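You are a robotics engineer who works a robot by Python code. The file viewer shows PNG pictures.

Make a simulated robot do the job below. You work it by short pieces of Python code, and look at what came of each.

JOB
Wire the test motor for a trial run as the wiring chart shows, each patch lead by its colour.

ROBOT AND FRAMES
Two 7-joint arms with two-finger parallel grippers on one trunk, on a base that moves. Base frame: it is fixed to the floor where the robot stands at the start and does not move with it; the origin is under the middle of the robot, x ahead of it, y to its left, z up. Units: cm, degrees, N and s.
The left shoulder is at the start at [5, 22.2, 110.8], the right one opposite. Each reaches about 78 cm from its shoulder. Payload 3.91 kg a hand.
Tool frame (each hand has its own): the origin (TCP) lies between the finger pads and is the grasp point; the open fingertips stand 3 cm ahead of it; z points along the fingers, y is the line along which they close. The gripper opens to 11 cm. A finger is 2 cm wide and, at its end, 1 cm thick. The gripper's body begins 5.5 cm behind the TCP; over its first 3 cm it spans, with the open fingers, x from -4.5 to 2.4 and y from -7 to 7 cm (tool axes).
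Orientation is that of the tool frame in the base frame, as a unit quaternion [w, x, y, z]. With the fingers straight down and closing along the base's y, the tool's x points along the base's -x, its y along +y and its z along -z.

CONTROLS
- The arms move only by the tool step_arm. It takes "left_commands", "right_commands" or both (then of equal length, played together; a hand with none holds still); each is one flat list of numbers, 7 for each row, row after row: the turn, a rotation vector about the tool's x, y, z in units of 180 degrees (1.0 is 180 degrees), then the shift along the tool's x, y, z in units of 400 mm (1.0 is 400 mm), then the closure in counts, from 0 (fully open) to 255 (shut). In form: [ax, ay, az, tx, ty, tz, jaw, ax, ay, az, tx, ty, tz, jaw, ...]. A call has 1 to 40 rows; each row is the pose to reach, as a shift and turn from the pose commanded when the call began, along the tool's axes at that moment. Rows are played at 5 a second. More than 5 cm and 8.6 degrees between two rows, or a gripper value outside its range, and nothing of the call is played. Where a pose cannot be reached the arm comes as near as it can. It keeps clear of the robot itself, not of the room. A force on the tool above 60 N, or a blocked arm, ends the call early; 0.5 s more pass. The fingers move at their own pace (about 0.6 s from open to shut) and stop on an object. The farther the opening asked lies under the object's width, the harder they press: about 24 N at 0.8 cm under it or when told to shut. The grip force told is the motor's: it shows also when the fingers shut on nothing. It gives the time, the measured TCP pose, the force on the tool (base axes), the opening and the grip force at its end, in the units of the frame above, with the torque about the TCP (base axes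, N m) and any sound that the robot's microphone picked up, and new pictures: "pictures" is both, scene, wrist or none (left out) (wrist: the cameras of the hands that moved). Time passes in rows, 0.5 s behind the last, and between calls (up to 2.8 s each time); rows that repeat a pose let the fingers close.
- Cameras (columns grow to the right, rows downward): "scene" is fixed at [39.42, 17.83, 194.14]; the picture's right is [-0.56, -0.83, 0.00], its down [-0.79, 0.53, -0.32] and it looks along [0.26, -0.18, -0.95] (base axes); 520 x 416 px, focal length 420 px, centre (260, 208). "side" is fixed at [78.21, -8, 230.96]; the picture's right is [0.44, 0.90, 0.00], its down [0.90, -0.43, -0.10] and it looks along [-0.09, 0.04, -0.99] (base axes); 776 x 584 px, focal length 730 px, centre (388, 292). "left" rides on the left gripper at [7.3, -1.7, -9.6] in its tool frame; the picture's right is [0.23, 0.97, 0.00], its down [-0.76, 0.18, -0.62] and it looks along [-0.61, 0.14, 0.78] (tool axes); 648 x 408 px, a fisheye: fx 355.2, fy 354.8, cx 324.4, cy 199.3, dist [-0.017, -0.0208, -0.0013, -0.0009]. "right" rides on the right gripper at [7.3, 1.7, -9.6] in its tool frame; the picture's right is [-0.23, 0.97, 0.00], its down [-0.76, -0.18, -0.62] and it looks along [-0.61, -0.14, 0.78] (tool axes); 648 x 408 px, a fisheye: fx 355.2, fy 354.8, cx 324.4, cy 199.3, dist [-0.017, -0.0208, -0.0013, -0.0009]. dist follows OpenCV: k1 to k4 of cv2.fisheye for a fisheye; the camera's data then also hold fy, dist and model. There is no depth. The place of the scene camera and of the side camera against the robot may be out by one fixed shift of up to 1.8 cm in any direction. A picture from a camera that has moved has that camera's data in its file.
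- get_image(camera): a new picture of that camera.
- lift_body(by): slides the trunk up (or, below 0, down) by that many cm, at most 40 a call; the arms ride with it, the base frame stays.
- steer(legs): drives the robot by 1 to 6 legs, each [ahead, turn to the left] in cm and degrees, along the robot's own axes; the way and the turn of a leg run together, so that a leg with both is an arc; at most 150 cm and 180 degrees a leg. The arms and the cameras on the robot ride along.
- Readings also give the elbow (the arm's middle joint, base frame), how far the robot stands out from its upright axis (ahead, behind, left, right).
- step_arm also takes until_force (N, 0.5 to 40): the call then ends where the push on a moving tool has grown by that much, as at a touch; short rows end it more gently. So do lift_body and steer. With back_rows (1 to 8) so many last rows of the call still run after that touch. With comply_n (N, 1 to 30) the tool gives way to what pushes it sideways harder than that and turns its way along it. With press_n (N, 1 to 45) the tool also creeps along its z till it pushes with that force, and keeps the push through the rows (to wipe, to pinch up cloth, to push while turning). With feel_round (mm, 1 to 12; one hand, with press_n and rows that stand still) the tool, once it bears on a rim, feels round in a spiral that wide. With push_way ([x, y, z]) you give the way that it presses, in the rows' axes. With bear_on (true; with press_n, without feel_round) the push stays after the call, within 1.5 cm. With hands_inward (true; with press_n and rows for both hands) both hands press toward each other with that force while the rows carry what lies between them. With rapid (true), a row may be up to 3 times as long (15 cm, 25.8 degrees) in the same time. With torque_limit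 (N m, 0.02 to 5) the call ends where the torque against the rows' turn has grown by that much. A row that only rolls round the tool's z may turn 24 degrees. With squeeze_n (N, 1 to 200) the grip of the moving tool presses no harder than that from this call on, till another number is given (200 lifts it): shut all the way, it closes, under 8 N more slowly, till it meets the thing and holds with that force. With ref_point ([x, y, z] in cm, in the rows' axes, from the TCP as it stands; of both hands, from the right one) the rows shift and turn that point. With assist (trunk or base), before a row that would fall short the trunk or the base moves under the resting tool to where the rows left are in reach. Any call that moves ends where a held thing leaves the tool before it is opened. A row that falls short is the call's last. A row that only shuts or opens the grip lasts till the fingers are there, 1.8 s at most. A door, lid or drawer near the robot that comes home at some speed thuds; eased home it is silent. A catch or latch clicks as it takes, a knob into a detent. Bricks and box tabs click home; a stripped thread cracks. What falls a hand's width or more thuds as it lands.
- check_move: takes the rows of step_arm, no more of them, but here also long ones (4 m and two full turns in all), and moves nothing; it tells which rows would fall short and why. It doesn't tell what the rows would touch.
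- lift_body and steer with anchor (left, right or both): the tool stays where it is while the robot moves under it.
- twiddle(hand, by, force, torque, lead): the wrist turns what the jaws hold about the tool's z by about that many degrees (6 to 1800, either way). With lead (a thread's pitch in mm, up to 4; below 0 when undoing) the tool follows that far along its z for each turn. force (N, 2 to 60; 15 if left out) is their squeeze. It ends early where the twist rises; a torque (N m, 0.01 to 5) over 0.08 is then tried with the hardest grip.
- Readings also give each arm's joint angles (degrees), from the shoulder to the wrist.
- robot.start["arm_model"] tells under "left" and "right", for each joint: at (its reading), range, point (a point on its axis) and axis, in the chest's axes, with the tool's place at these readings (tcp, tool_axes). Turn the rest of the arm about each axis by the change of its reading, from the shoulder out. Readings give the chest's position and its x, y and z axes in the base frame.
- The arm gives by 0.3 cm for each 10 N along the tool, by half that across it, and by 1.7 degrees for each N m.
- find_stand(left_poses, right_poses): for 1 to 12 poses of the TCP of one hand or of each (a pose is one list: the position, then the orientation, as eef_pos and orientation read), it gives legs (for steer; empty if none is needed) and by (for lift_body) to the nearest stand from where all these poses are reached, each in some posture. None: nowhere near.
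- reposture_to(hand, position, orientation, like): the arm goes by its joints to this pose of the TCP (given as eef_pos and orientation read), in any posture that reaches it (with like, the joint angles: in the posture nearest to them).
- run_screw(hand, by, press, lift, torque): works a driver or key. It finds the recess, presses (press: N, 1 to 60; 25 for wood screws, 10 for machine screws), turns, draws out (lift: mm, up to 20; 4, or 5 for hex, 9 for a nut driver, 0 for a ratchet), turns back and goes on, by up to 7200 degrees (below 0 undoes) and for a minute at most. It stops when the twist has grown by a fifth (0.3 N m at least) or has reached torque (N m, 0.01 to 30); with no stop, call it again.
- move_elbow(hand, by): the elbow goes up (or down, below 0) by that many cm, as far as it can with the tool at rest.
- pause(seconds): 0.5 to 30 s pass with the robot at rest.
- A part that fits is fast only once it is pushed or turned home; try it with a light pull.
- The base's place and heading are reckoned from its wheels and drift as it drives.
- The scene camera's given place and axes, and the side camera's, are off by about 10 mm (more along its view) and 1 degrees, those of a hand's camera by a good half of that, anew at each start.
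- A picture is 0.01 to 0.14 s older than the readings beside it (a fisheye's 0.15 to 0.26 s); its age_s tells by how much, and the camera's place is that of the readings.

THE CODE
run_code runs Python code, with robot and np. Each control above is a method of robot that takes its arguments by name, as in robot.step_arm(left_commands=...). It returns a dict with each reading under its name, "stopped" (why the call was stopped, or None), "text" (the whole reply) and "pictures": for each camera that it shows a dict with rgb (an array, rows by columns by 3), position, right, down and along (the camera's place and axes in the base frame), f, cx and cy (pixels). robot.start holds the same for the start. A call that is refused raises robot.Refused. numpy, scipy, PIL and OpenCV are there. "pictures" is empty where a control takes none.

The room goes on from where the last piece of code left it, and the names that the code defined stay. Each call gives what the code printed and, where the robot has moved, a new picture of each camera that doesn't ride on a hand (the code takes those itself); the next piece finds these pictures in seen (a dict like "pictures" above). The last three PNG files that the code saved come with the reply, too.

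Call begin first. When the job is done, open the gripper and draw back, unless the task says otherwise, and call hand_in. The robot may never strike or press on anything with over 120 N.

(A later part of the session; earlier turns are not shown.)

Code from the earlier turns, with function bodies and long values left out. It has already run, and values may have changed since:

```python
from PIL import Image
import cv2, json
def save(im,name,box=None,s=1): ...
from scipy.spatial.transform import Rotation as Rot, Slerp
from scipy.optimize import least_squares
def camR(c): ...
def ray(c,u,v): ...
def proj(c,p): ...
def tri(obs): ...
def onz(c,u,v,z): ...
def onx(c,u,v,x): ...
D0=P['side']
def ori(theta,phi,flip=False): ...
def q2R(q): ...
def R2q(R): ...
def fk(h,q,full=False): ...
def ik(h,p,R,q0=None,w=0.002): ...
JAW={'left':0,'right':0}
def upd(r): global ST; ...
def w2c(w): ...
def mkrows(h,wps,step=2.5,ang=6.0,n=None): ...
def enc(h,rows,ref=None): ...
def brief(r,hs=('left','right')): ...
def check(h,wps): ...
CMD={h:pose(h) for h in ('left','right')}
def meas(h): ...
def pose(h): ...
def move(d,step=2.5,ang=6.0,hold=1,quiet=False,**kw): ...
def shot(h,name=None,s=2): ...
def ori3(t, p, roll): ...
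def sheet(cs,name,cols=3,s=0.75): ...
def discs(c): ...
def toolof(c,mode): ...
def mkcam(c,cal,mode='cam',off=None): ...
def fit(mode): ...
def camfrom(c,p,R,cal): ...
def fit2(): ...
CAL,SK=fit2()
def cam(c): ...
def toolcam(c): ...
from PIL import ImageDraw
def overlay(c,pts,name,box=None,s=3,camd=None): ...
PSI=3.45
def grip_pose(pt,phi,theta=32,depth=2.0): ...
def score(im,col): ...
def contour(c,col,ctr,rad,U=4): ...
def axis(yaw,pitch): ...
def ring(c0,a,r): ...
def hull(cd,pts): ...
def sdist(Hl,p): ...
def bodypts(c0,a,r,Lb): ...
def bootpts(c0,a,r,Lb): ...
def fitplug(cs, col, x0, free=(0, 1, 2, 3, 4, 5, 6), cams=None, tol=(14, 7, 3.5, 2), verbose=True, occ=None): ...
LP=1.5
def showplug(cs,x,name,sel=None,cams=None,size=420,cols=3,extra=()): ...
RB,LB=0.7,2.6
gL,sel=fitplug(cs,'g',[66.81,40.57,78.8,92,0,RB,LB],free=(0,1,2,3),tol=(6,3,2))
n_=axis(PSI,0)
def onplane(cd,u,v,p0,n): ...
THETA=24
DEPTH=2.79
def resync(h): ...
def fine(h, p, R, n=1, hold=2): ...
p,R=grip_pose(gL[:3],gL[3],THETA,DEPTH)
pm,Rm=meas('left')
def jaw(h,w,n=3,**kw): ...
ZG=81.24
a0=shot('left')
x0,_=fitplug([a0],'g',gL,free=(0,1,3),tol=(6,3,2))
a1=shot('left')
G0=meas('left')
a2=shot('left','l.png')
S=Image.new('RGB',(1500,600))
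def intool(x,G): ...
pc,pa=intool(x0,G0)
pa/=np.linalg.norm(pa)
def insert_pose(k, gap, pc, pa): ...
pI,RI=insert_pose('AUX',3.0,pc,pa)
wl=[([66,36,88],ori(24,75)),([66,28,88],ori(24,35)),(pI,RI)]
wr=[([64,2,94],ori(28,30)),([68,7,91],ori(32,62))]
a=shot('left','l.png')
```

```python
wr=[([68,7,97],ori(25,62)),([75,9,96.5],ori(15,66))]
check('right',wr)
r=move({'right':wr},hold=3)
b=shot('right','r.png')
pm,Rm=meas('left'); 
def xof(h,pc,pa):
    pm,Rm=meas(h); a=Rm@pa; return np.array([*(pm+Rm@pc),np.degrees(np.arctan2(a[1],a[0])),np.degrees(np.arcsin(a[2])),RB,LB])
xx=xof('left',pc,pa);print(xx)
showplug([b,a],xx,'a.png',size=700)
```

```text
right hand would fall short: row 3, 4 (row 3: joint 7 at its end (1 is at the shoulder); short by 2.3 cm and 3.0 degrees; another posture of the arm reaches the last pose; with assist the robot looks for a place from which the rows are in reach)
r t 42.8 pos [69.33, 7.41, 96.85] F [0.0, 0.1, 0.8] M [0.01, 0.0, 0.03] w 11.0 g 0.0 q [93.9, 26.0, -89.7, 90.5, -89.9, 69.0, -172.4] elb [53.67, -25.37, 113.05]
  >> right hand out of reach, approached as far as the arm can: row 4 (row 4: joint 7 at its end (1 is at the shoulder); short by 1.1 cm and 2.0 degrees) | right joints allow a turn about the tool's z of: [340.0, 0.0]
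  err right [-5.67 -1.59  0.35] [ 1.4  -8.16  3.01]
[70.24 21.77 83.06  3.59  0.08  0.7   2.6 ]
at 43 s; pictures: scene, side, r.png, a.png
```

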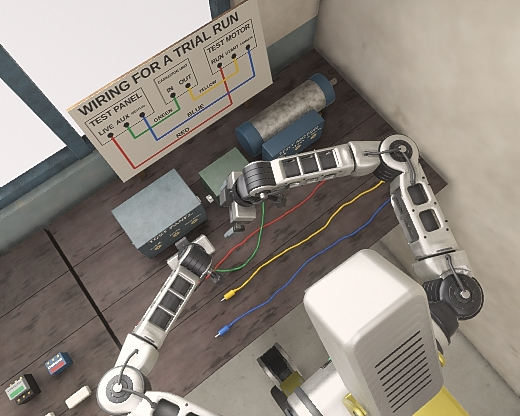

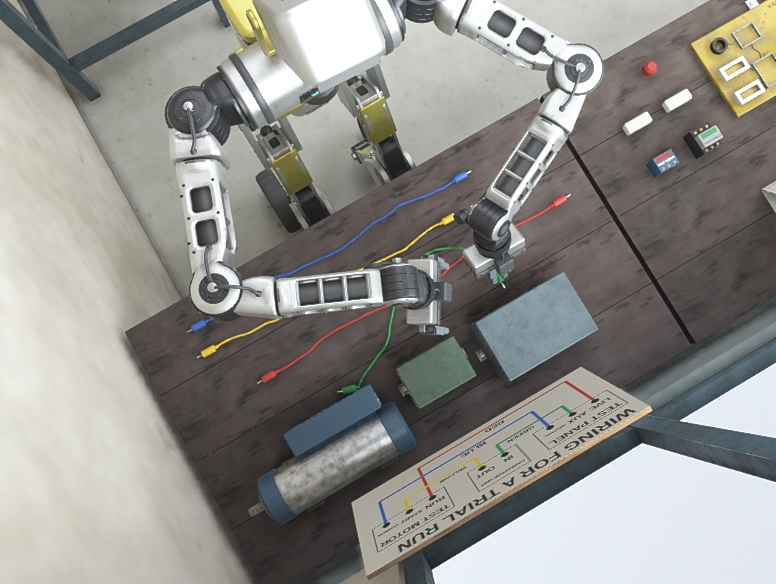

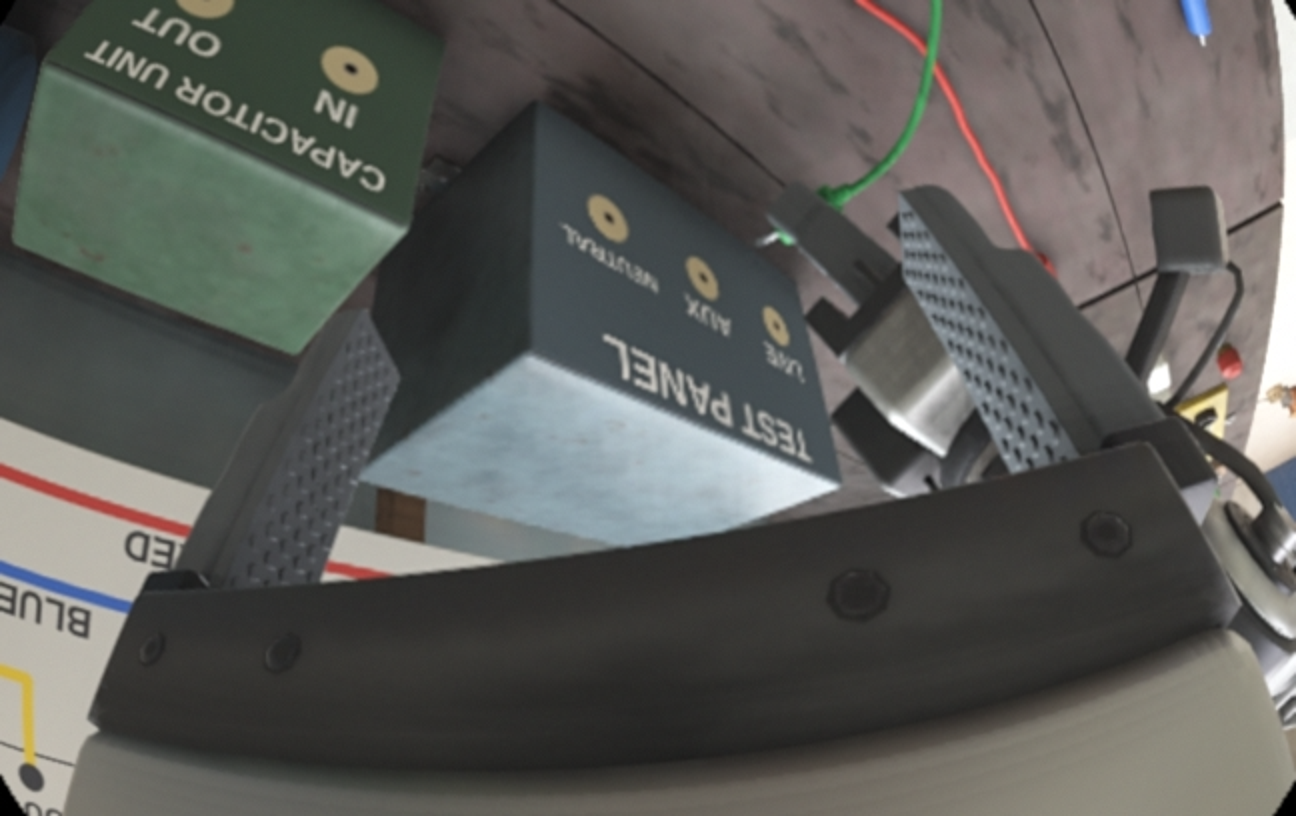

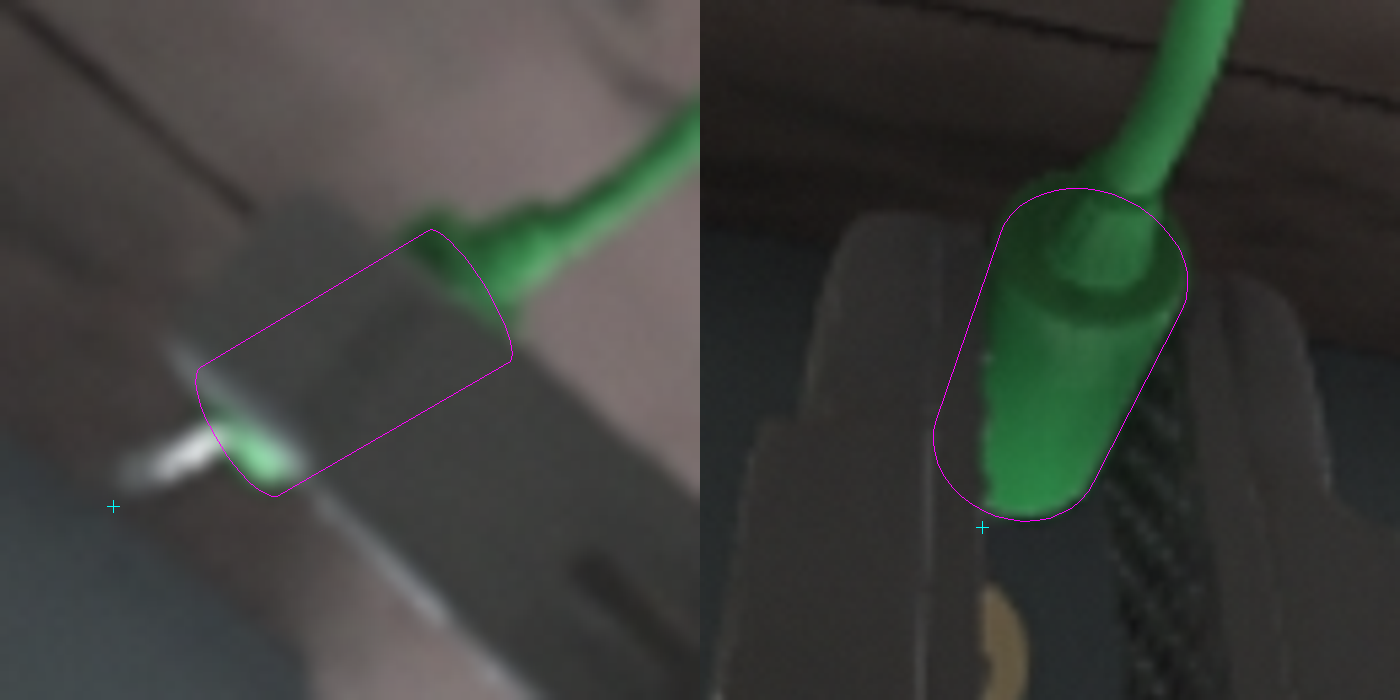

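```python
resync('right')
def refine(c,verbose=True):
    cd=cam(c); ob=[]
    for d in discs(c):
        o,dv=ray(cd,d[0],d[1]); dist={k:np.linalg.norm(np.cross(v-o,dv)) for k,v in SK.items()}; k=min(dist,key=dist.get)
        if dist[k]<0.8 and np.hypot(d[0]-d[2],d[1]-d[3])<0.95: ob.append((k,(d[0]+d[2])/2,(d[1]+d[3])/2))
    p,R=c['tcp']
    def mk(x): return p+x[:3],Rot.from_rotvec(np.radians(x[3:])).as_matrix()@R
    if not ob: 
        print('no discs'); return cd,(p,R)
    def f(x):
        cd=camfrom(c,*mk(x),CAL); return np.r_[np.concatenate([proj(cd,SK[k])-[u,v] for k,u,v in ob])/0.2,x[:3]/0.07,x[3:]/0.1]
    s=least_squares(f,np.zeros(6))
    if verbose: print('refine',c['hand'],[o[0] for o in ob],s.x,'res',np.abs(s.fun[:-6]).max().round(1))
    return camfrom(c,*mk(s.x),CAL),mk(s.x)
def zoom(c,ctr,rad,name,size=800,pts=(),cd=None):
    box=(int(ctr[0])-rad,int(ctr[1])-rad,int(ctr[0])+rad,int(ctr[1])+rad); s=size/(2*rad)
    I=Image.fromarray(c['rgb']).crop(box).resize((size,size),Image.BICUBIC); d=ImageDraw.Draw(I)
    for e in pts:
        u,w=(proj(cd or cam(c),e)+0.5-box[:2])*s; d.line([u-5,w,u+5,w],fill=(255,0,255)); d.line([u,w-5,u,w+5],fill=(255,0,255))
    if name: I.save(name)
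    return I,(lambda u,v:(u/s+box[0]-0.5,v/s+box[1]-0.5))
cb,_=refine(b); ca,Ta=refine(a)
ax=axis(xx[3],xx[4]); Hb=hull(cam(b),bodypts(xx[:3],ax,RB,LB)); ctr=Hb.points.mean(0); rad=int(np.abs(Hb.points-ctr).max()*1.9+6)
_,back=zoom(b,ctr,rad,None,700)
yv=Ta[1][:,1]
for nm,(u,v) in dict(tip=(118,478),pinbase=(222,432),bootend=(562,224)).items():
    q=onplane(cb,*back(u,v),Ta[0],yv); print(nm,q,'tool',Ta[1].T@(q-Ta[0]))
print('model tip',pc+pa*(LB/2+LP))
# own-camera fit in the tool frame
def occ_f(c,cd,p):
    w=c['w']/2+0.12; out=np.zeros(len(p),bool)
    sg=-1 if c['hand']=='left' else 1
    P_,R_=c['tcp']
    B=np.array([[x,sg*y,z] for x in(-1,1) for y in(w-0.14,w+1) for z in(-3,3)])
    return sdist(hull(toolcam(c),B),p)<2.5
xf,sel=fitplug([a],'g',xx,free=(0,1,2,4),tol=(5,3,2),occ=occ_f); showplug([a],xf,'a.png',sel,size=700)
pc2,pa2=intool(xf,a['tcp']); print(pc2,pa2,pc2+pa2*(LB/2+LP))
```

```text
refine right ['IN', 'NEU', 'AUX'] [-0.05 -0.    0.04  0.02  0.02  0.02] res 0.6
refine left ['IN', 'NEU'] [-0.07 -0.11  0.03 -0.08 -0.   -0.05] res 0.5
tip [72.79 21.82 82.93] tool [-2.35  0.    3.85]
pinbase [71.61 21.75 83.11] tool [-1.33 -0.    3.2 ]
bootend [67.77 21.51 83.02] tool [2.21 0.   1.71]
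model tip [-2.58  0.    3.72]
plug [70.29 21.77 82.97  3.59  0.44  0.7   2.6 ] rms 0.17 [56]
[-0.02 -0.    2.74] [-0.92 -0.    0.4 ] [-2.58 -0.    3.86]
at 43 s; pictures: a.png
```

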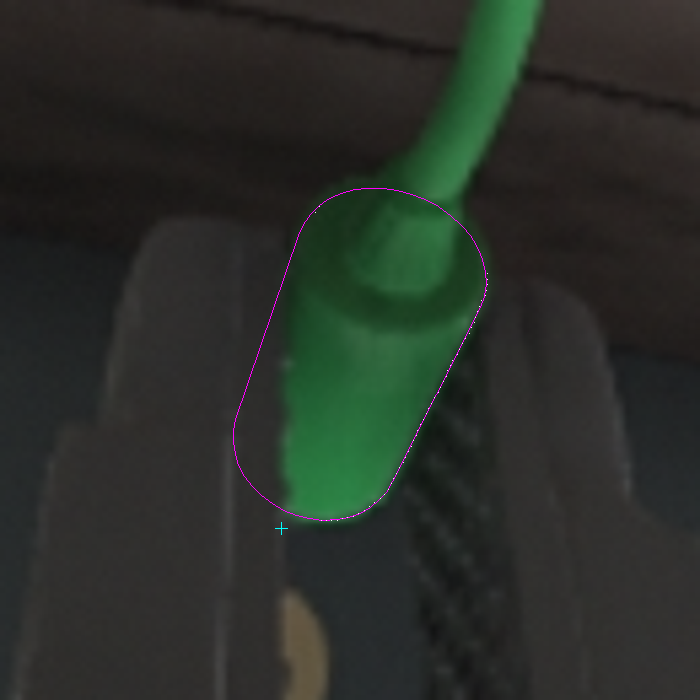

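```python
pc=np.array([0.0,0,2.74]); pa=np.array([-np.cos(np.radians(24)),0,np.sin(np.radians(24))]); LP=1.45
def tipstate(h,k,T=None):
    p,R=T or meas(h); t=p+R@(pc+pa*(LB/2+LP))-SK[k]; a=R@pa
    return np.array([t@n_,t@np.cross([0,0,1],n_),t[2]]), np.array([np.degrees(np.arctan2(a[1],a[0]))-PSI,np.degrees(np.arcsin(a[2]))])
def align(h,k,gap,tries=3,tol=0.06):
    p,R=insert_pose(k,gap,pc,pa)
    resync(h); move({h:(p,R)},step=1.0,ang=4,hold=3,quiet=True)
    for i in range(tries):
        c=shot(h); cd,T=refine(c); e,an=tipstate(h,k,T); print('tip (in,left,up)',e,'angles',an)
        if np.hypot(e[1],e[2])<tol or i==tries-1: break
        CMD[h]=T; move({h:(p,R)},step=1.0,ang=4,hold=3,quiet=True)
    CMD[h]=T
    return c
c=align('left','AUX',0.5)
p,R=CMD['left']
r=move({'left':(p+n_*2.1,R)},step=0.1,hold=0,until_force=4)
print(tipstate('left','AUX'))
a=shot('left','l.png');b=shot('right')
zoom(b,proj(cam(b),SK['AUX']),50,'r.png')
```

```text
refine left ['IN', 'NEU', 'LIVE'] [ 0.09  0.01  0.   -0.19 -0.02 -0.  ] res 0.9
tip (in,left,up) [-0.6  -0.06  0.18] angles [ 0.19 -0.43]
refine left ['IN', 'NEU'] [ 0.04  0.02  0.03 -0.03 -0.01  0.03] res 0.2
tip (in,left,up) [-0.52  0.   -0.02] angles [-0.33  0.27]
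l t 48.9 pos [72.52, 21.78, 85.45] F [0.7, 0.0, -0.5] M [-0.02, 0.02, 0.0] w 1.29 g 24.0 q [86.5, 29.8, -101.0, 88.7, -115.1, 65.6, -115.3] elb [47.03, 42.61, 109.05]
STOPPED stopped in row 15 (left hand): the force on the tool changed by as much as was asked; the commanded pose now lies on the row's line, as far along as the tool got
  >> left joints allow a turn about the tool's z of: [60.0, -320.0] | stopped in row 15 (left hand): the force on the tool changed by as much as was asked; the commanded pose now lies on the row's line, as far along as the tool got
  err left [-0.99 -0.04 -0.11] [-0.01  0.14  0.05]
(array([ 0.59,  0.02, -0.14]), array([-0.37,  0.13]))
at 49 s; pictures: scene, side, l.png, r.png
```

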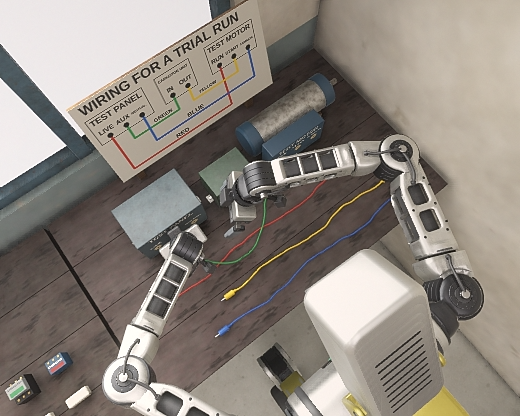

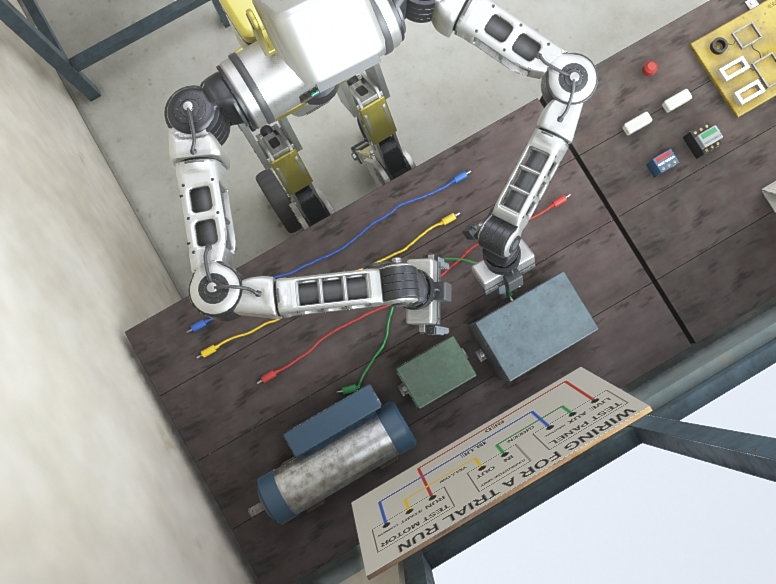

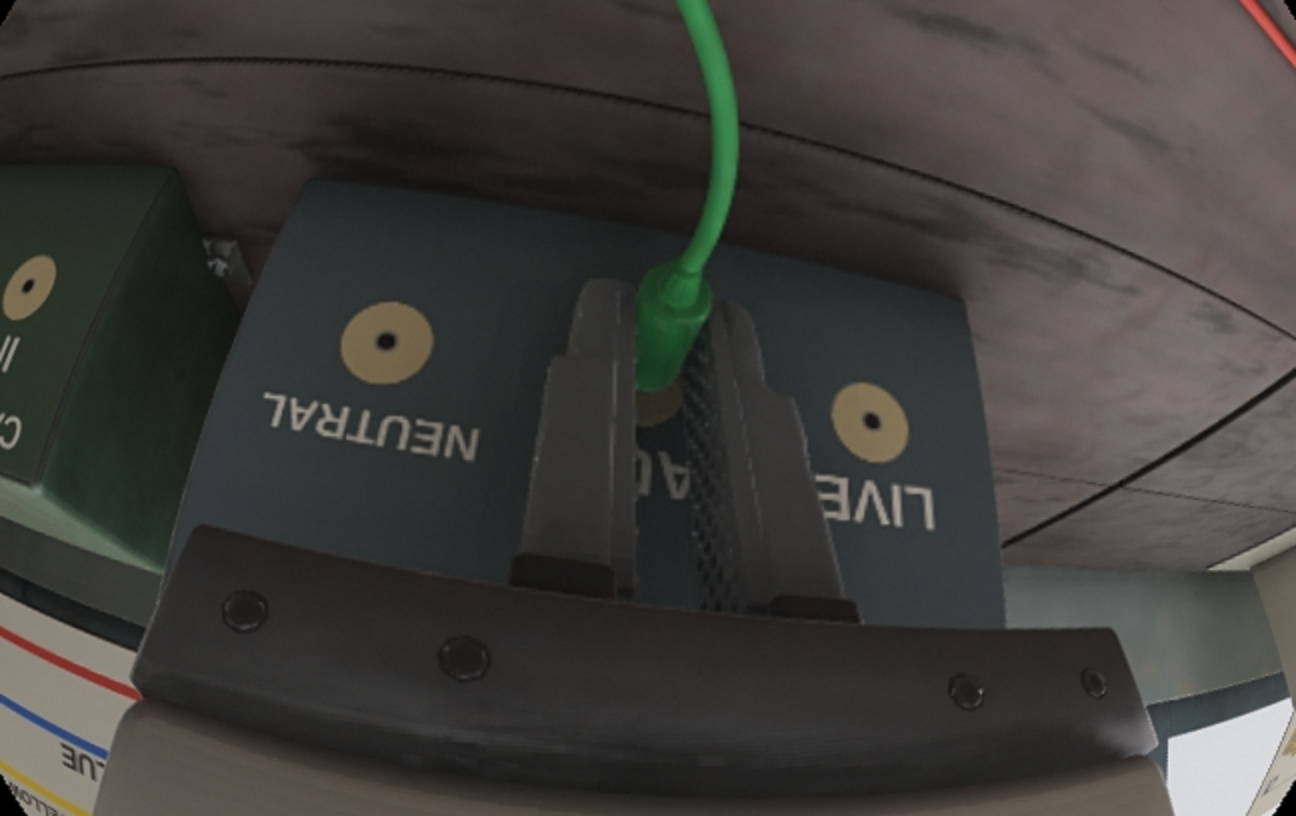

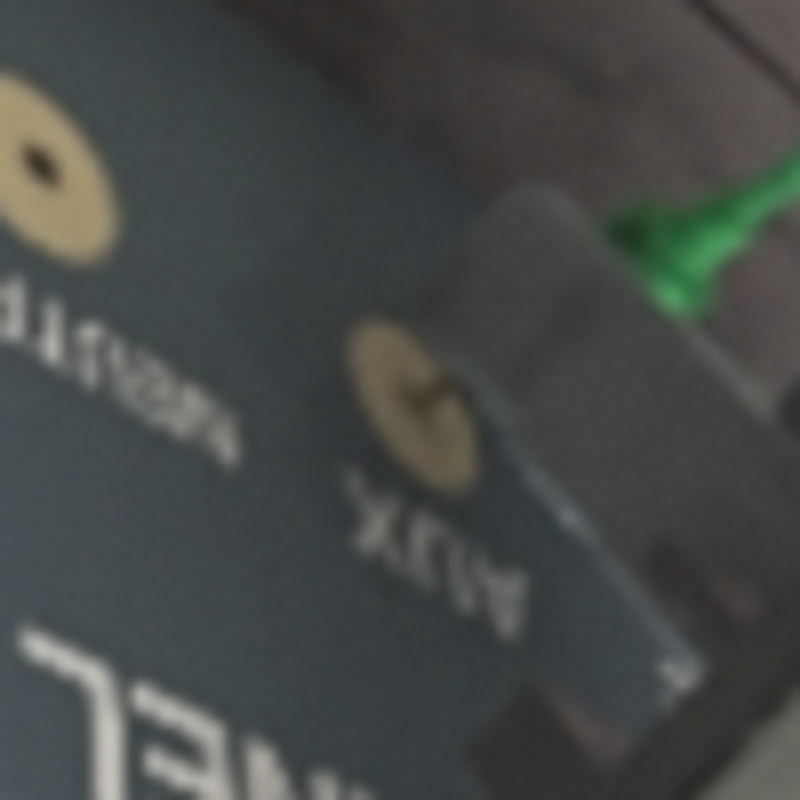

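```python
def push(h,k,d,**kw):
    p,R=CMD[h]
    r=move({h:(p+n_*d,R)},step=0.1,hold=2,quiet=True,**kw)
    e,an=tipstate(h,k); ex=[l for l in r['text'].split('\n') if 'sound' in l or 'heard' in l or 'click' in l]
    print('push',d,'tip',e,an,'F',r[h+'_contact_force'],'M',r[h+'_moment'],'w',r[h+'_gripper_width'],ex)
    return r,e
for i in range(6):
    r,e=push('left','AUX',0.25)
    if -np.array(r['left_contact_force'])@n_>18: break
print(r['text'])
a=shot('left','l.png');b=shot('right')
zoom(b,proj(cam(b),SK['AUX']),50,'r.png')
```

```text
push 0.25 tip [ 0.78 -0.02 -0.03] [-0.5 -0.1] F [-2.6, -0.2, -0.3] M [0.05, 0.05, 0.03] w 1.29 []
push 0.25 tip [ 0.91 -0.01 -0.07] [-0.23 -0.2 ] F [-3.9, 1.0, 0.8] M [0.04, 0.08, 0.05] w 1.29 []
push 0.25 tip [ 1.04 -0.03 -0.11] [-0.23 -0.32] F [-6.1, 0.6, 0.3] M [0.01, 0.08, 0.01] w 1.29 []
  err left [-0.46 -0.11  0.15] [-0.15  0.45 -0.08]
push 0.25 tip [ 1.1  -0.05 -0.02] [-0.23 -0.32] F [-9.8, 0.2, 2.4] M [0.01, 0.22, 0.03] w 1.29 []
  err left [-0.44 -0.14  0.1 ] [-0.28  0.33 -0.17]
push 0.25 tip [ 1.38 -0.07 -0.06] [-0.1 -0.2] F [-8.8, 1.4, 1.7] M [0.02, 0.2, 0.02] w 1.29 ['heard: snap']
  err left [-0.6  -0.05  0.03] [-0.15  0.45 -0.08]
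push 0.25 tip [ 1.47  0.02 -0.14] [-0.23 -0.32] F [-11.4, 1.1, 0.7] M [0.07, 0.2, 0.09] w 1.29 []
time: 55.5
left_eef_pos: [73.42, 21.82, 85.48]
left_orientation: [0.205, -0.027, 0.978, 0.008]
left_contact_force: [-11.4, 1.1, 0.7]
left_mean force: [-11.48, 1.35, 1.61]
left_moment: [0.07, 0.2, 0.09]
left_gripper_width: 1.29
left_grasp_force: 24.0
left_joint angles: [86.4, 28.3, -100.7, 85.2, -113.7, 65.4, -117.6]
left_elbow: [46.97, 42.16, 109.23]
right_eef_pos: [69.07, 7.42, 96.88]
right_orientation: [0.174, -0.51, 0.836, 0.102]
right_contact_force: [-0.1, 0.7, 0.4]
right_mean force: [0.23, 0.16, 0.38]
right_moment: [-0.01, -0.03, 0.0]
right_gripper_width: 11.0
right_grasp_force: 0.0
right_joint angles: [93.8, 26.0, -89.6, 90.5, -90.0, 69.0, -172.4]
right_elbow: [53.67, -25.37, 113.05]
left joints allow a turn about the tool's z of: [60.0, -320.0]
trunk travel left (down, up): [-35.5, 12.7]
robot x, y, heading: [18.05, 4.85, 5.1]
stands out: [58.6, 29.3, 41.3, 39.4]
chest position: [18.25, 5.02, 111.26]
chest axes: [[0.996, 0.0895, 0.0012], [-0.0895, 0.996, -0.0001], [-0.0012, 0.0, 1.0]]
at 56 s; pictures: scene, side, l.png, r.png
```

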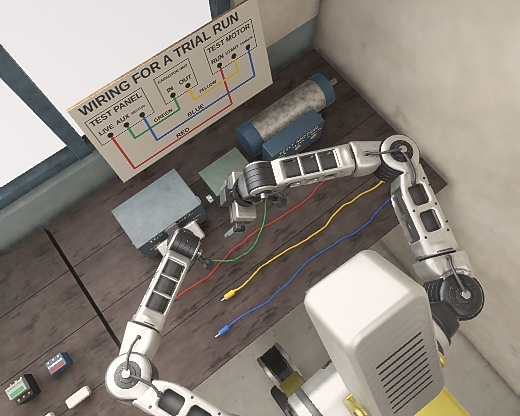

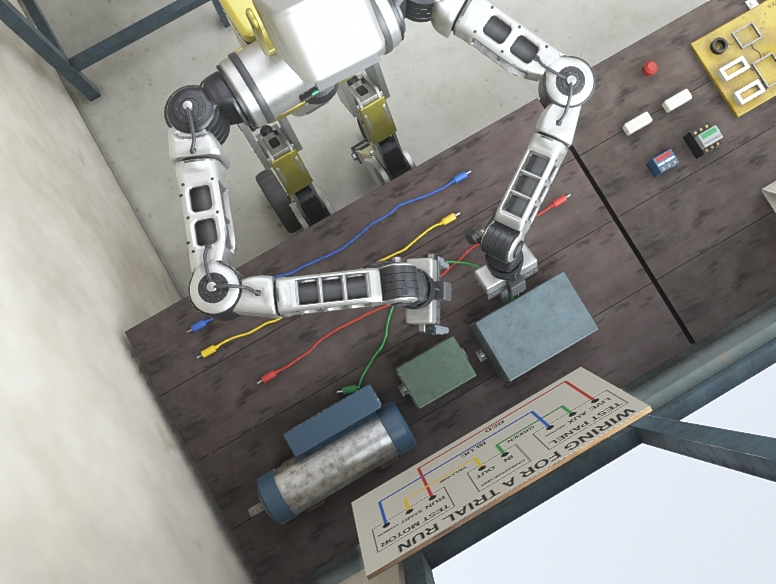

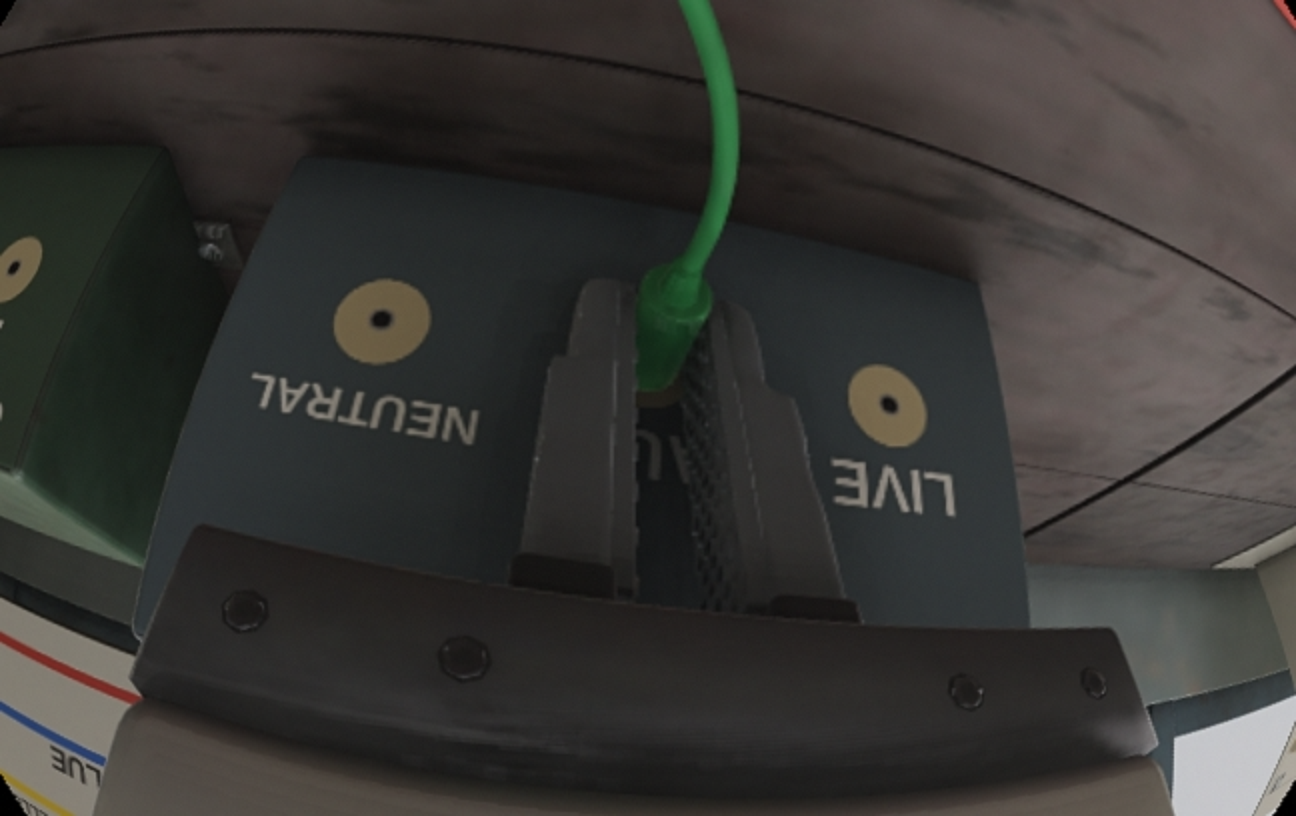

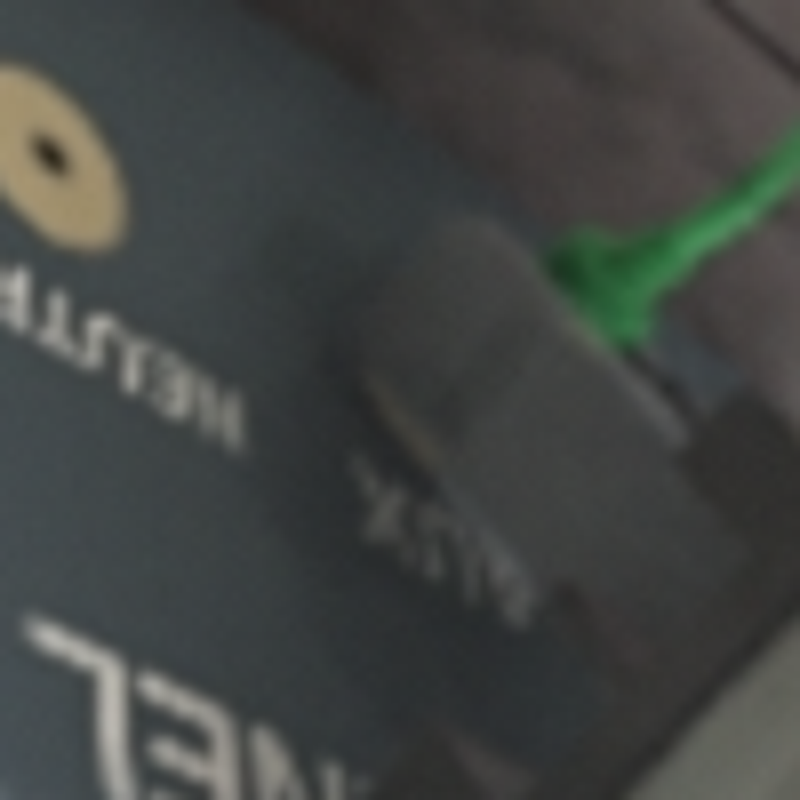

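```python
r,e=push('left','AUX',0.2)
for d in (-0.4,-0.25,-0.1,-0.1,-0.1):
    r,e=push('left','AUX',d)
    f=np.array(r['left_mean force'])@n_; print('  mean along',round(f,2))
    if f>1.5: break
```

```text
err left [-0.79 -0.06  0.04] [-0.15  0.58 -0.08]
push 0.2 tip [ 1.47  0.02 -0.14] [-0.23 -0.45] F [-16.1, 0.6, 2.2] M [0.01, 0.25, 0.04] w 1.29 []
  err left [-0.41 -0.04  0.02] [-0.37  0.33 -0.04]
push -0.4 tip [ 1.46  0.03 -0.14] [-0.18 -0.2 ] F [-7.9, 0.6, 1.1] M [0.03, 0.15, 0.06] w 1.29 []
  mean along -7.76
push -0.25 tip [ 1.47  0.02 -0.13] [-0.21  0.16] F [-2.8, 1.0, 0.2] M [0.04, 0.08, 0.06] w 1.27 []
  mean along -2.12
push -0.1 tip [ 1.47  0.02 -0.14] [-0.21  0.16] F [-2.3, 0.6, 0.1] M [0.03, 0.08, 0.05] w 1.27 []
  mean along -2.09
push -0.1 tip [ 1.46  0.02 -0.13] [-0.21  0.5 ] F [2.7, 0.7, -0.9] M [0.02, 0.01, 0.03] w 1.27 []
  mean along 3.15
at 61 s; pictures: scene, side
```

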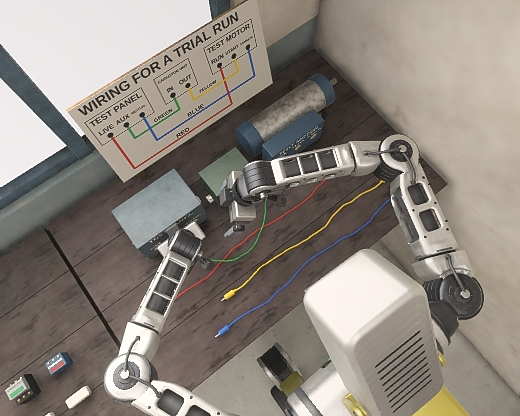

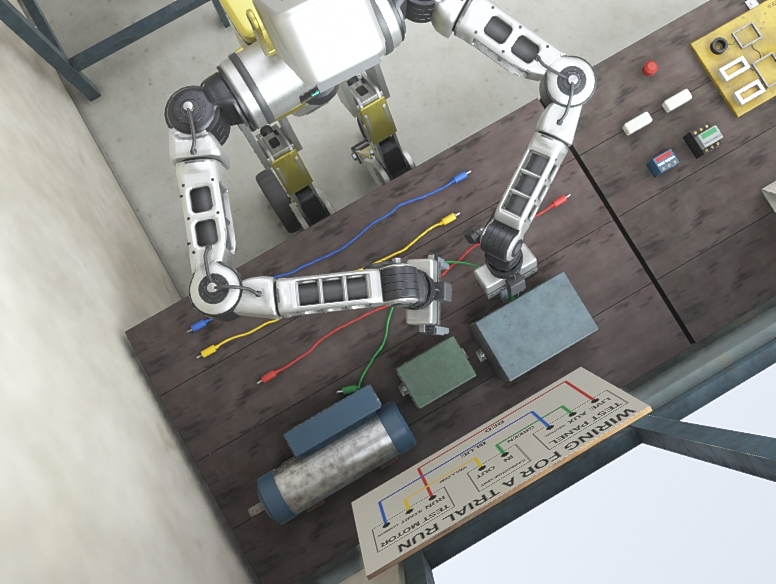

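```python
push('left','AUX',0.2)
jaw('left',3.2,4)
p,R=CMD['left']
r=move({'left':[(p-3*R[:,2],R),(p-3*R[:,2]+[-4,0,5],R)]},step=1.5,hold=2)
b=shot('right'); zoom(b,proj(cam(b),SK['AUX']),50,'a.png')
r=move({'right':[([66,0,97],ori(22,30)),([68,-10,92],ori(20,0))]},hold=3)
b=shot('right','r.png'); a=shot('left','l.png')
```

```text
push 0.2 tip [ 1.47  0.02 -0.12] [-0.21  0.38] F [-2.7, 2.3, 0.9] M [0.04, 0.01, 0.03] w 1.27 []
l t 63.1 pos [73.7, 21.75, 85.51] F [0.7, 0.2, 0.6] M [-0.02, -0.05, -0.02] w 3.17 g 0.0 q [86.4, 28.4, -100.8, 85.7, -114.6, 65.2, -116.8] elb [47.21, 42.44, 109.08]
  >> left joints allow a turn about the tool's z of: [60.0, -320.0]
l t 65.0 pos [68.27, 21.56, 93.26] F [-0.1, -0.6, 0.2] M [0.0, 0.02, -0.01] w 3.17 g 0.1 q [94.6, 35.4, -97.3, 102.7, -110.2, 75.4, -110.9] elb [45.32, 45.1, 113.09]
  >> left joints allow a turn about the tool's z of: [60.0, -320.0]
  err left [-0.07 -0.21  0.07] [-0.24 -0.25 -0.07]
r t 68.3 pos [67.87, -9.81, 91.88] F [-0.1, -0.2, 0.1] M [0.01, 0.01, 0.02] w 11.0 g 0.0 q [92.5, 48.2, -97.2, 110.7, -109.4, 77.1, -109.2] elb [48.38, -35.51, 112.72]
  >> right joints allow a turn about the tool's z of: [290.0, -60.0]
  err right [-0.13  0.19 -0.12] [-0.07 -0.04  0.25]
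at 68 s; pictures: scene, side, a.png, r.png, l.png
```

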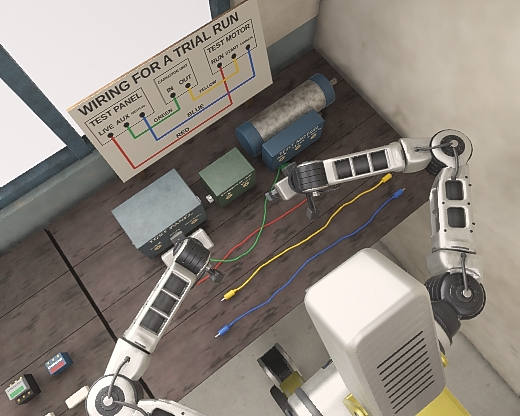

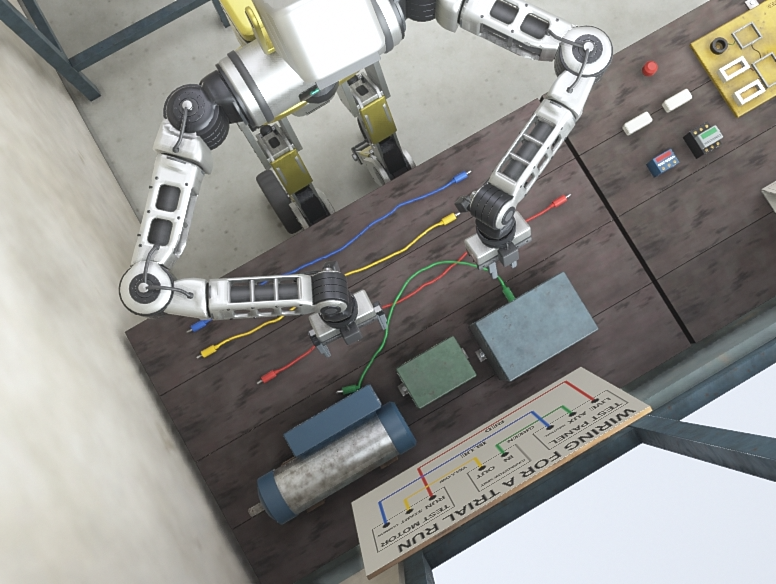

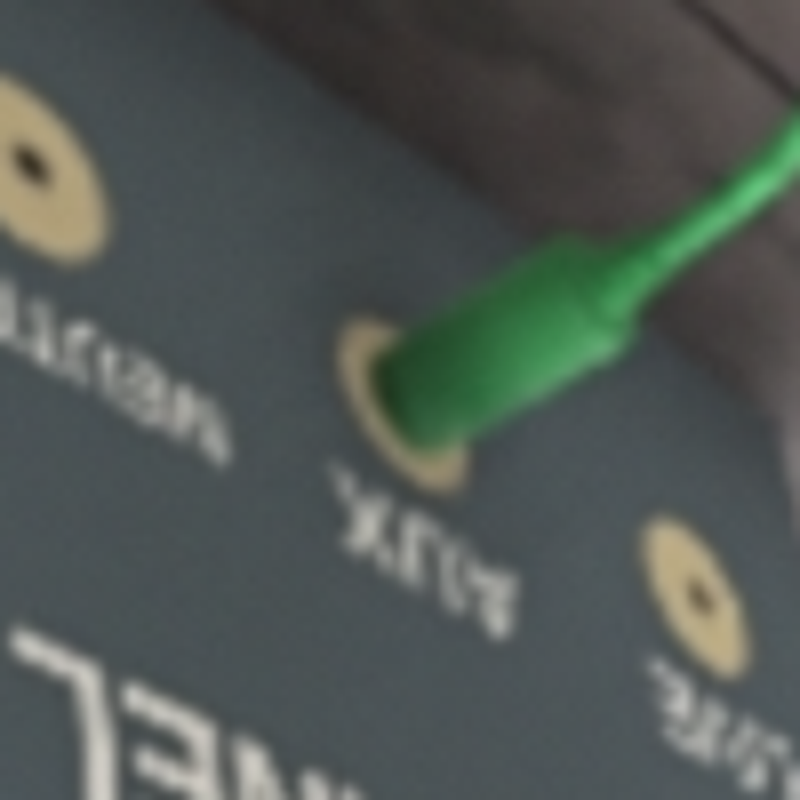

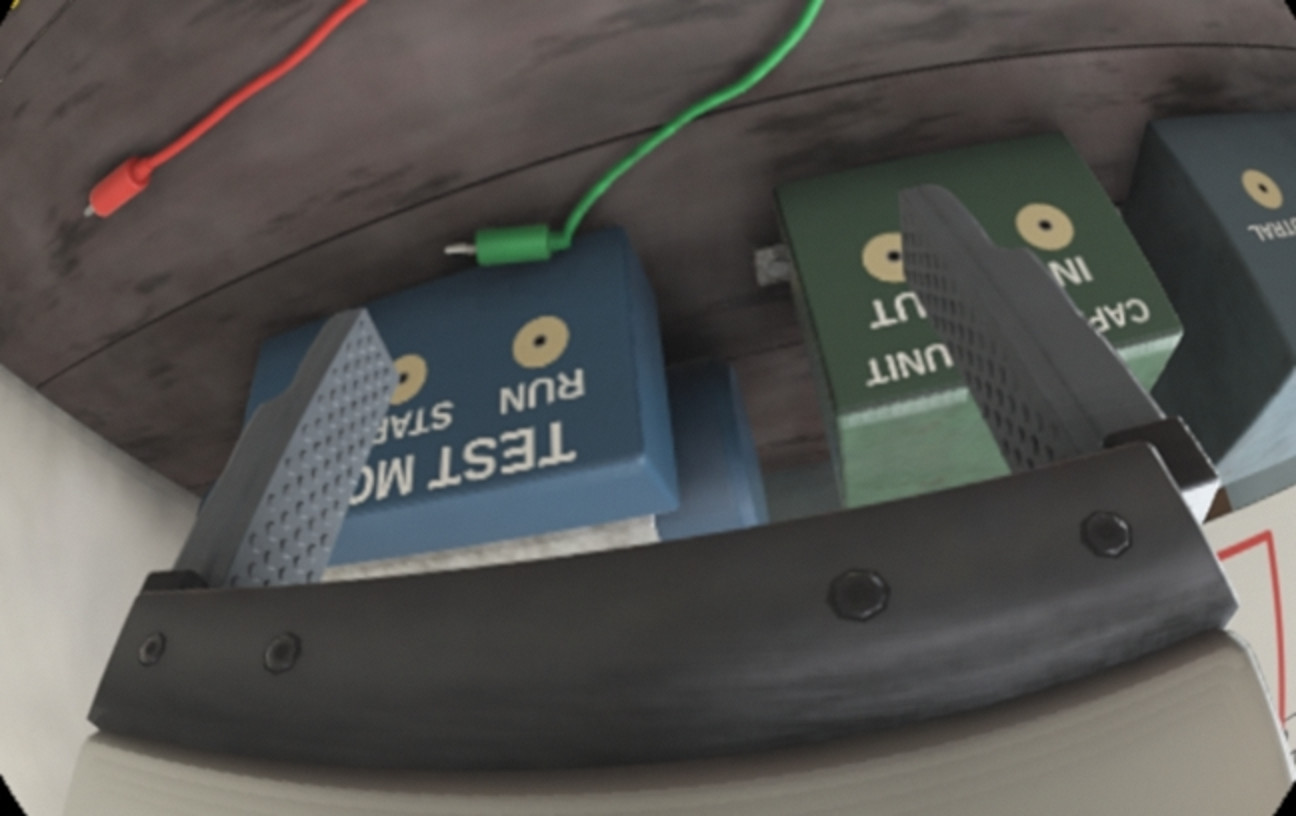

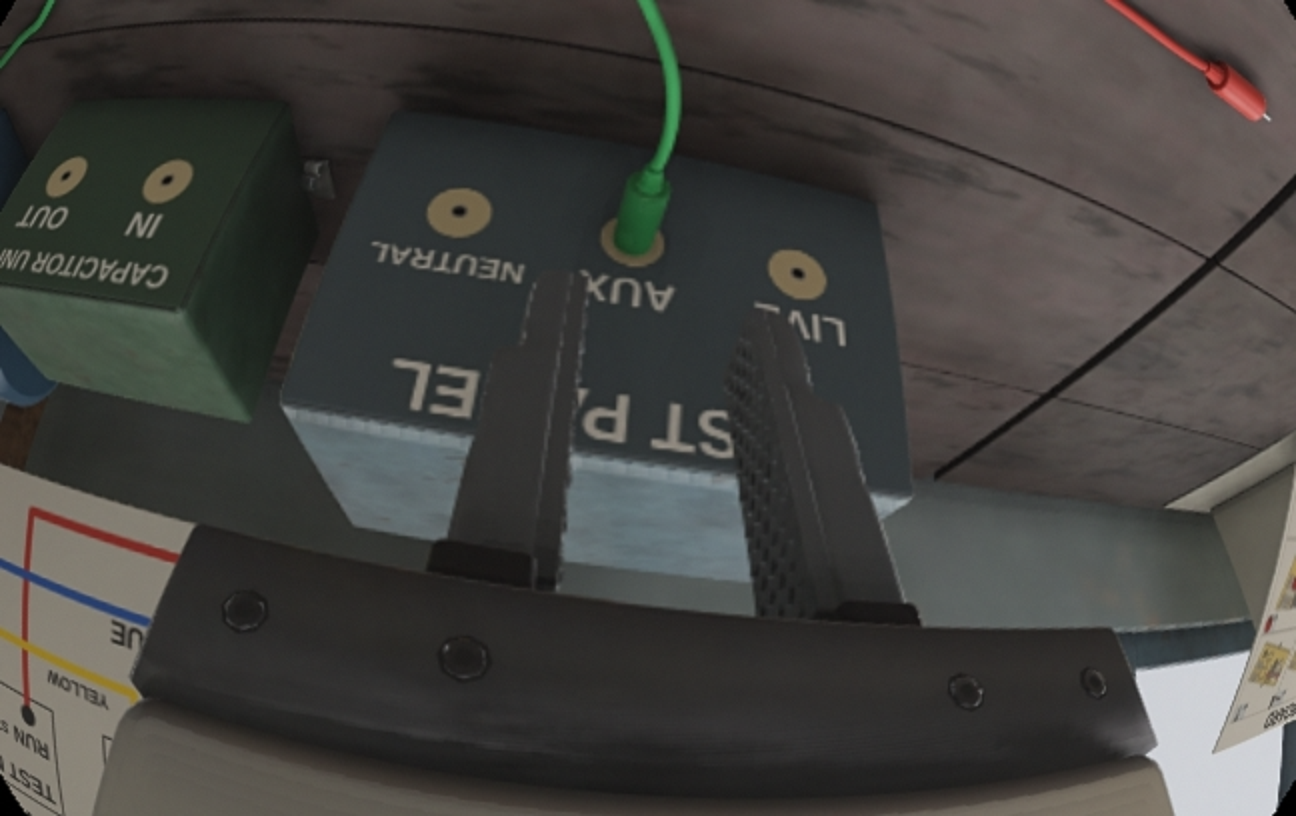

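```python
cb=cam(b)
for u,v in [(447,250),(513,245),(567,240),(578,210),(610,178),(650,145),(690,115),(740,88),(780,55),(815,5)]:
    print((u,v),onz(cb,u/2,v/2,78.3))
for u,v in [(360,3),(290,62),(230,105),(150,165)]: print('red',onz(cb,u/2,v/2,78.3))
# rough correction of the side camera from known points
def top(c,name,xr=(40,85),yr=(-50,50),z=78.3,s=12,cd=None):
    ys=np.arange(yr[1],yr[0],-1/s); xs=np.arange(xr[1],xr[0],-1/s)
    Y,X=np.meshgrid(ys,xs); uv=proj(cd or c,np.stack([X,Y,np.full_like(X,z)],-1)).astype(np.float32)
    I=Image.fromarray(cv2.remap(c['rgb'],uv[...,0],uv[...,1],cv2.INTER_CUBIC)); d=ImageDraw.Draw(I)
    for y in range(int(np.ceil(yr[0]/10))*10,yr[1]+1,10):
        for x in range(int(np.ceil(xr[0]/10))*10,xr[1]+1,10):
            u,v=(yr[1]-y)*s,(xr[1]-x)*s; d.line([u-4,v,u+4,v],fill='white');d.line([u,v-4,u,v+4],fill='white'); d.text((u+3,v+2),f'{x},{y}',fill='white')
    if name: I.save(name)
    return I
known=[([66.85,40.6,78.75],(568,226)),([70.78,-10.55,78.75],(358,351)),([75.21,31.7,91.05],(150+1034/2.5,150+306/2.5)),([76.4,12.0,91.05],(150+815/2.5,150+433/2.5)),([76.68,7.45,88.6],(150+759/2.5,150+466/2.5)),([77.45,-5.3,88.6],(150+616/2.5,150+546/2.5)),([77.86,-11.4,88.6],(150+550/2.5,150+586/2.5)),([79,-30.3,88.6],(150+335/2.5,150+710/2.5))]
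def sidecam(c,x):
    d=dict(c); d['position']=c['position']+x[:3]; d['right'],d['down'],d['along']=(Rot.from_rotvec(np.radians(x[3:])).as_matrix()@camR(c)).T; return d
s=least_squares(lambda x:np.r_[np.concatenate([proj(sidecam(D0,x),p)-uv for p,uv in known]),x/1.5],np.zeros(6)); SX=s.x; print(SX,s.fun)
def plan(name='a.png'):
    c=robot.get_image(camera='side')['pictures']['side']; return top(c,name,cd=sidecam(c,SX),s=14)
plan()
```

```text
(447, 250) [ 76.65 -18.39  78.3 ]
(513, 245) [ 77.34 -15.76  78.3 ]
(567, 240) [ 77.8  -13.63  78.3 ]
(578, 210) [ 76.37 -12.73  78.3 ]
(610, 178) [ 75.18 -11.15  78.3 ]
(650, 145) [74.09 -9.4  78.3 ]
(690, 115) [73.16 -7.78 78.3 ]
(740, 88) [72.44 -5.92 78.3 ]
(780, 55) [71.38 -4.43 78.3 ]
(815, 5) [69.64 -3.08 78.3 ]
red [ 65.37 -16.42  78.3 ]
red [ 66.28 -19.6   78.3 ]
red [ 66.73 -22.59  78.3 ]
red [ 67.3  -27.47  78.3 ]
[-1.15  0.25 -0.52  0.49  0.4  -0.53] [-0.02  0.57  1.04  0.07 -0.12 -0.14 -0.49 -0.13  0.19 -0.81  0.45  0.08 -0.51  0.13 -0.48  0.18 -0.77  0.17 -0.35  0.33  0.27 -0.35]
at 68 s; pictures: a.png
```

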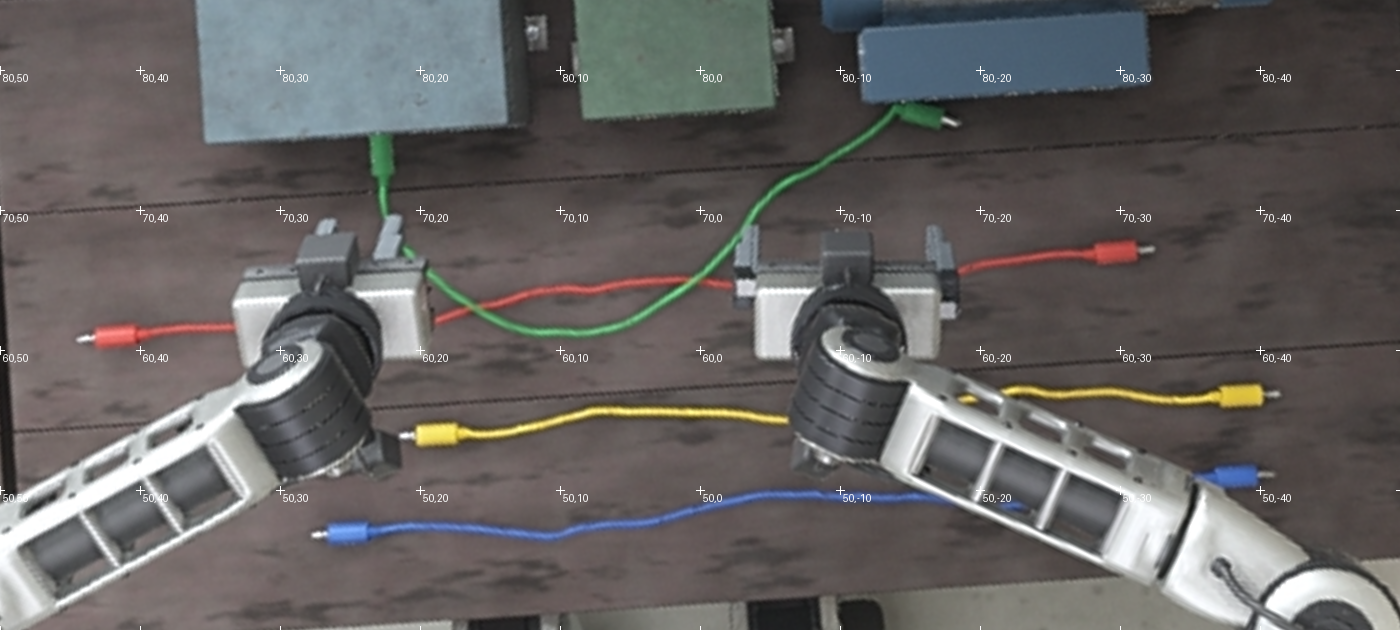

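```python
ZT=78.0
def corner_pose(xy,phi,theta,clear=0.08,back=0.0):
    # lowest fingertip corner 'clear' above the bench; the point xy lies 'back' ahead of it
    R=ori(theta,phi); c0=np.array([xy[0],xy[1],ZT+clear])-back*axis(phi,0)
    return c0-R@np.array([1,0,3.]),R
JAW['right']=w2c(2.6)
p,R=corner_pose([71.3,-4.4],-43,10,0.08,0.5)
wr=[(p+[-1,0,8],R),(p+[0,0,1.5],R)]
check('right',wr)
r=move({'right':wr,'left':([60,34,94],ori(24,40))},step=2,hold=3)
b=shot('right','r.png')
```

```text
every row is in reach
r t 71.3 pos [71.04, -4.24, 82.67] F [-0.6, 0.7, 0.0] M [0.01, -0.02, 0.01] w 2.53 g 0.0 q [81.3, 26.5, -97.1, 81.6, -106.2, 80.4, -73.8] elb [53.34, -25.77, 107.68]
l t 71.3 pos [60.11, 33.97, 94.14] F [0.3, 0.6, -0.8] M [0.0, 0.0, 0.03] w 3.17 g 0.0 q [95.7, 55.6, -97.7, 120.1, -112.6, 89.9, -79.6] elb [37.52, 52.53, 113.61]
  >> left joints allow a turn about the tool's z of: [90.0, -260.0] | right joints allow a turn about the tool's z of: [270.0, -100.0]
  err right [-0.23  0.14 -0.04] [-0.29 -0.12  0.01]
  err left [ 0.11 -0.03  0.14] [-0.16 -0.12 -0.43]
at 71 s; pictures: scene, side, r.png
```

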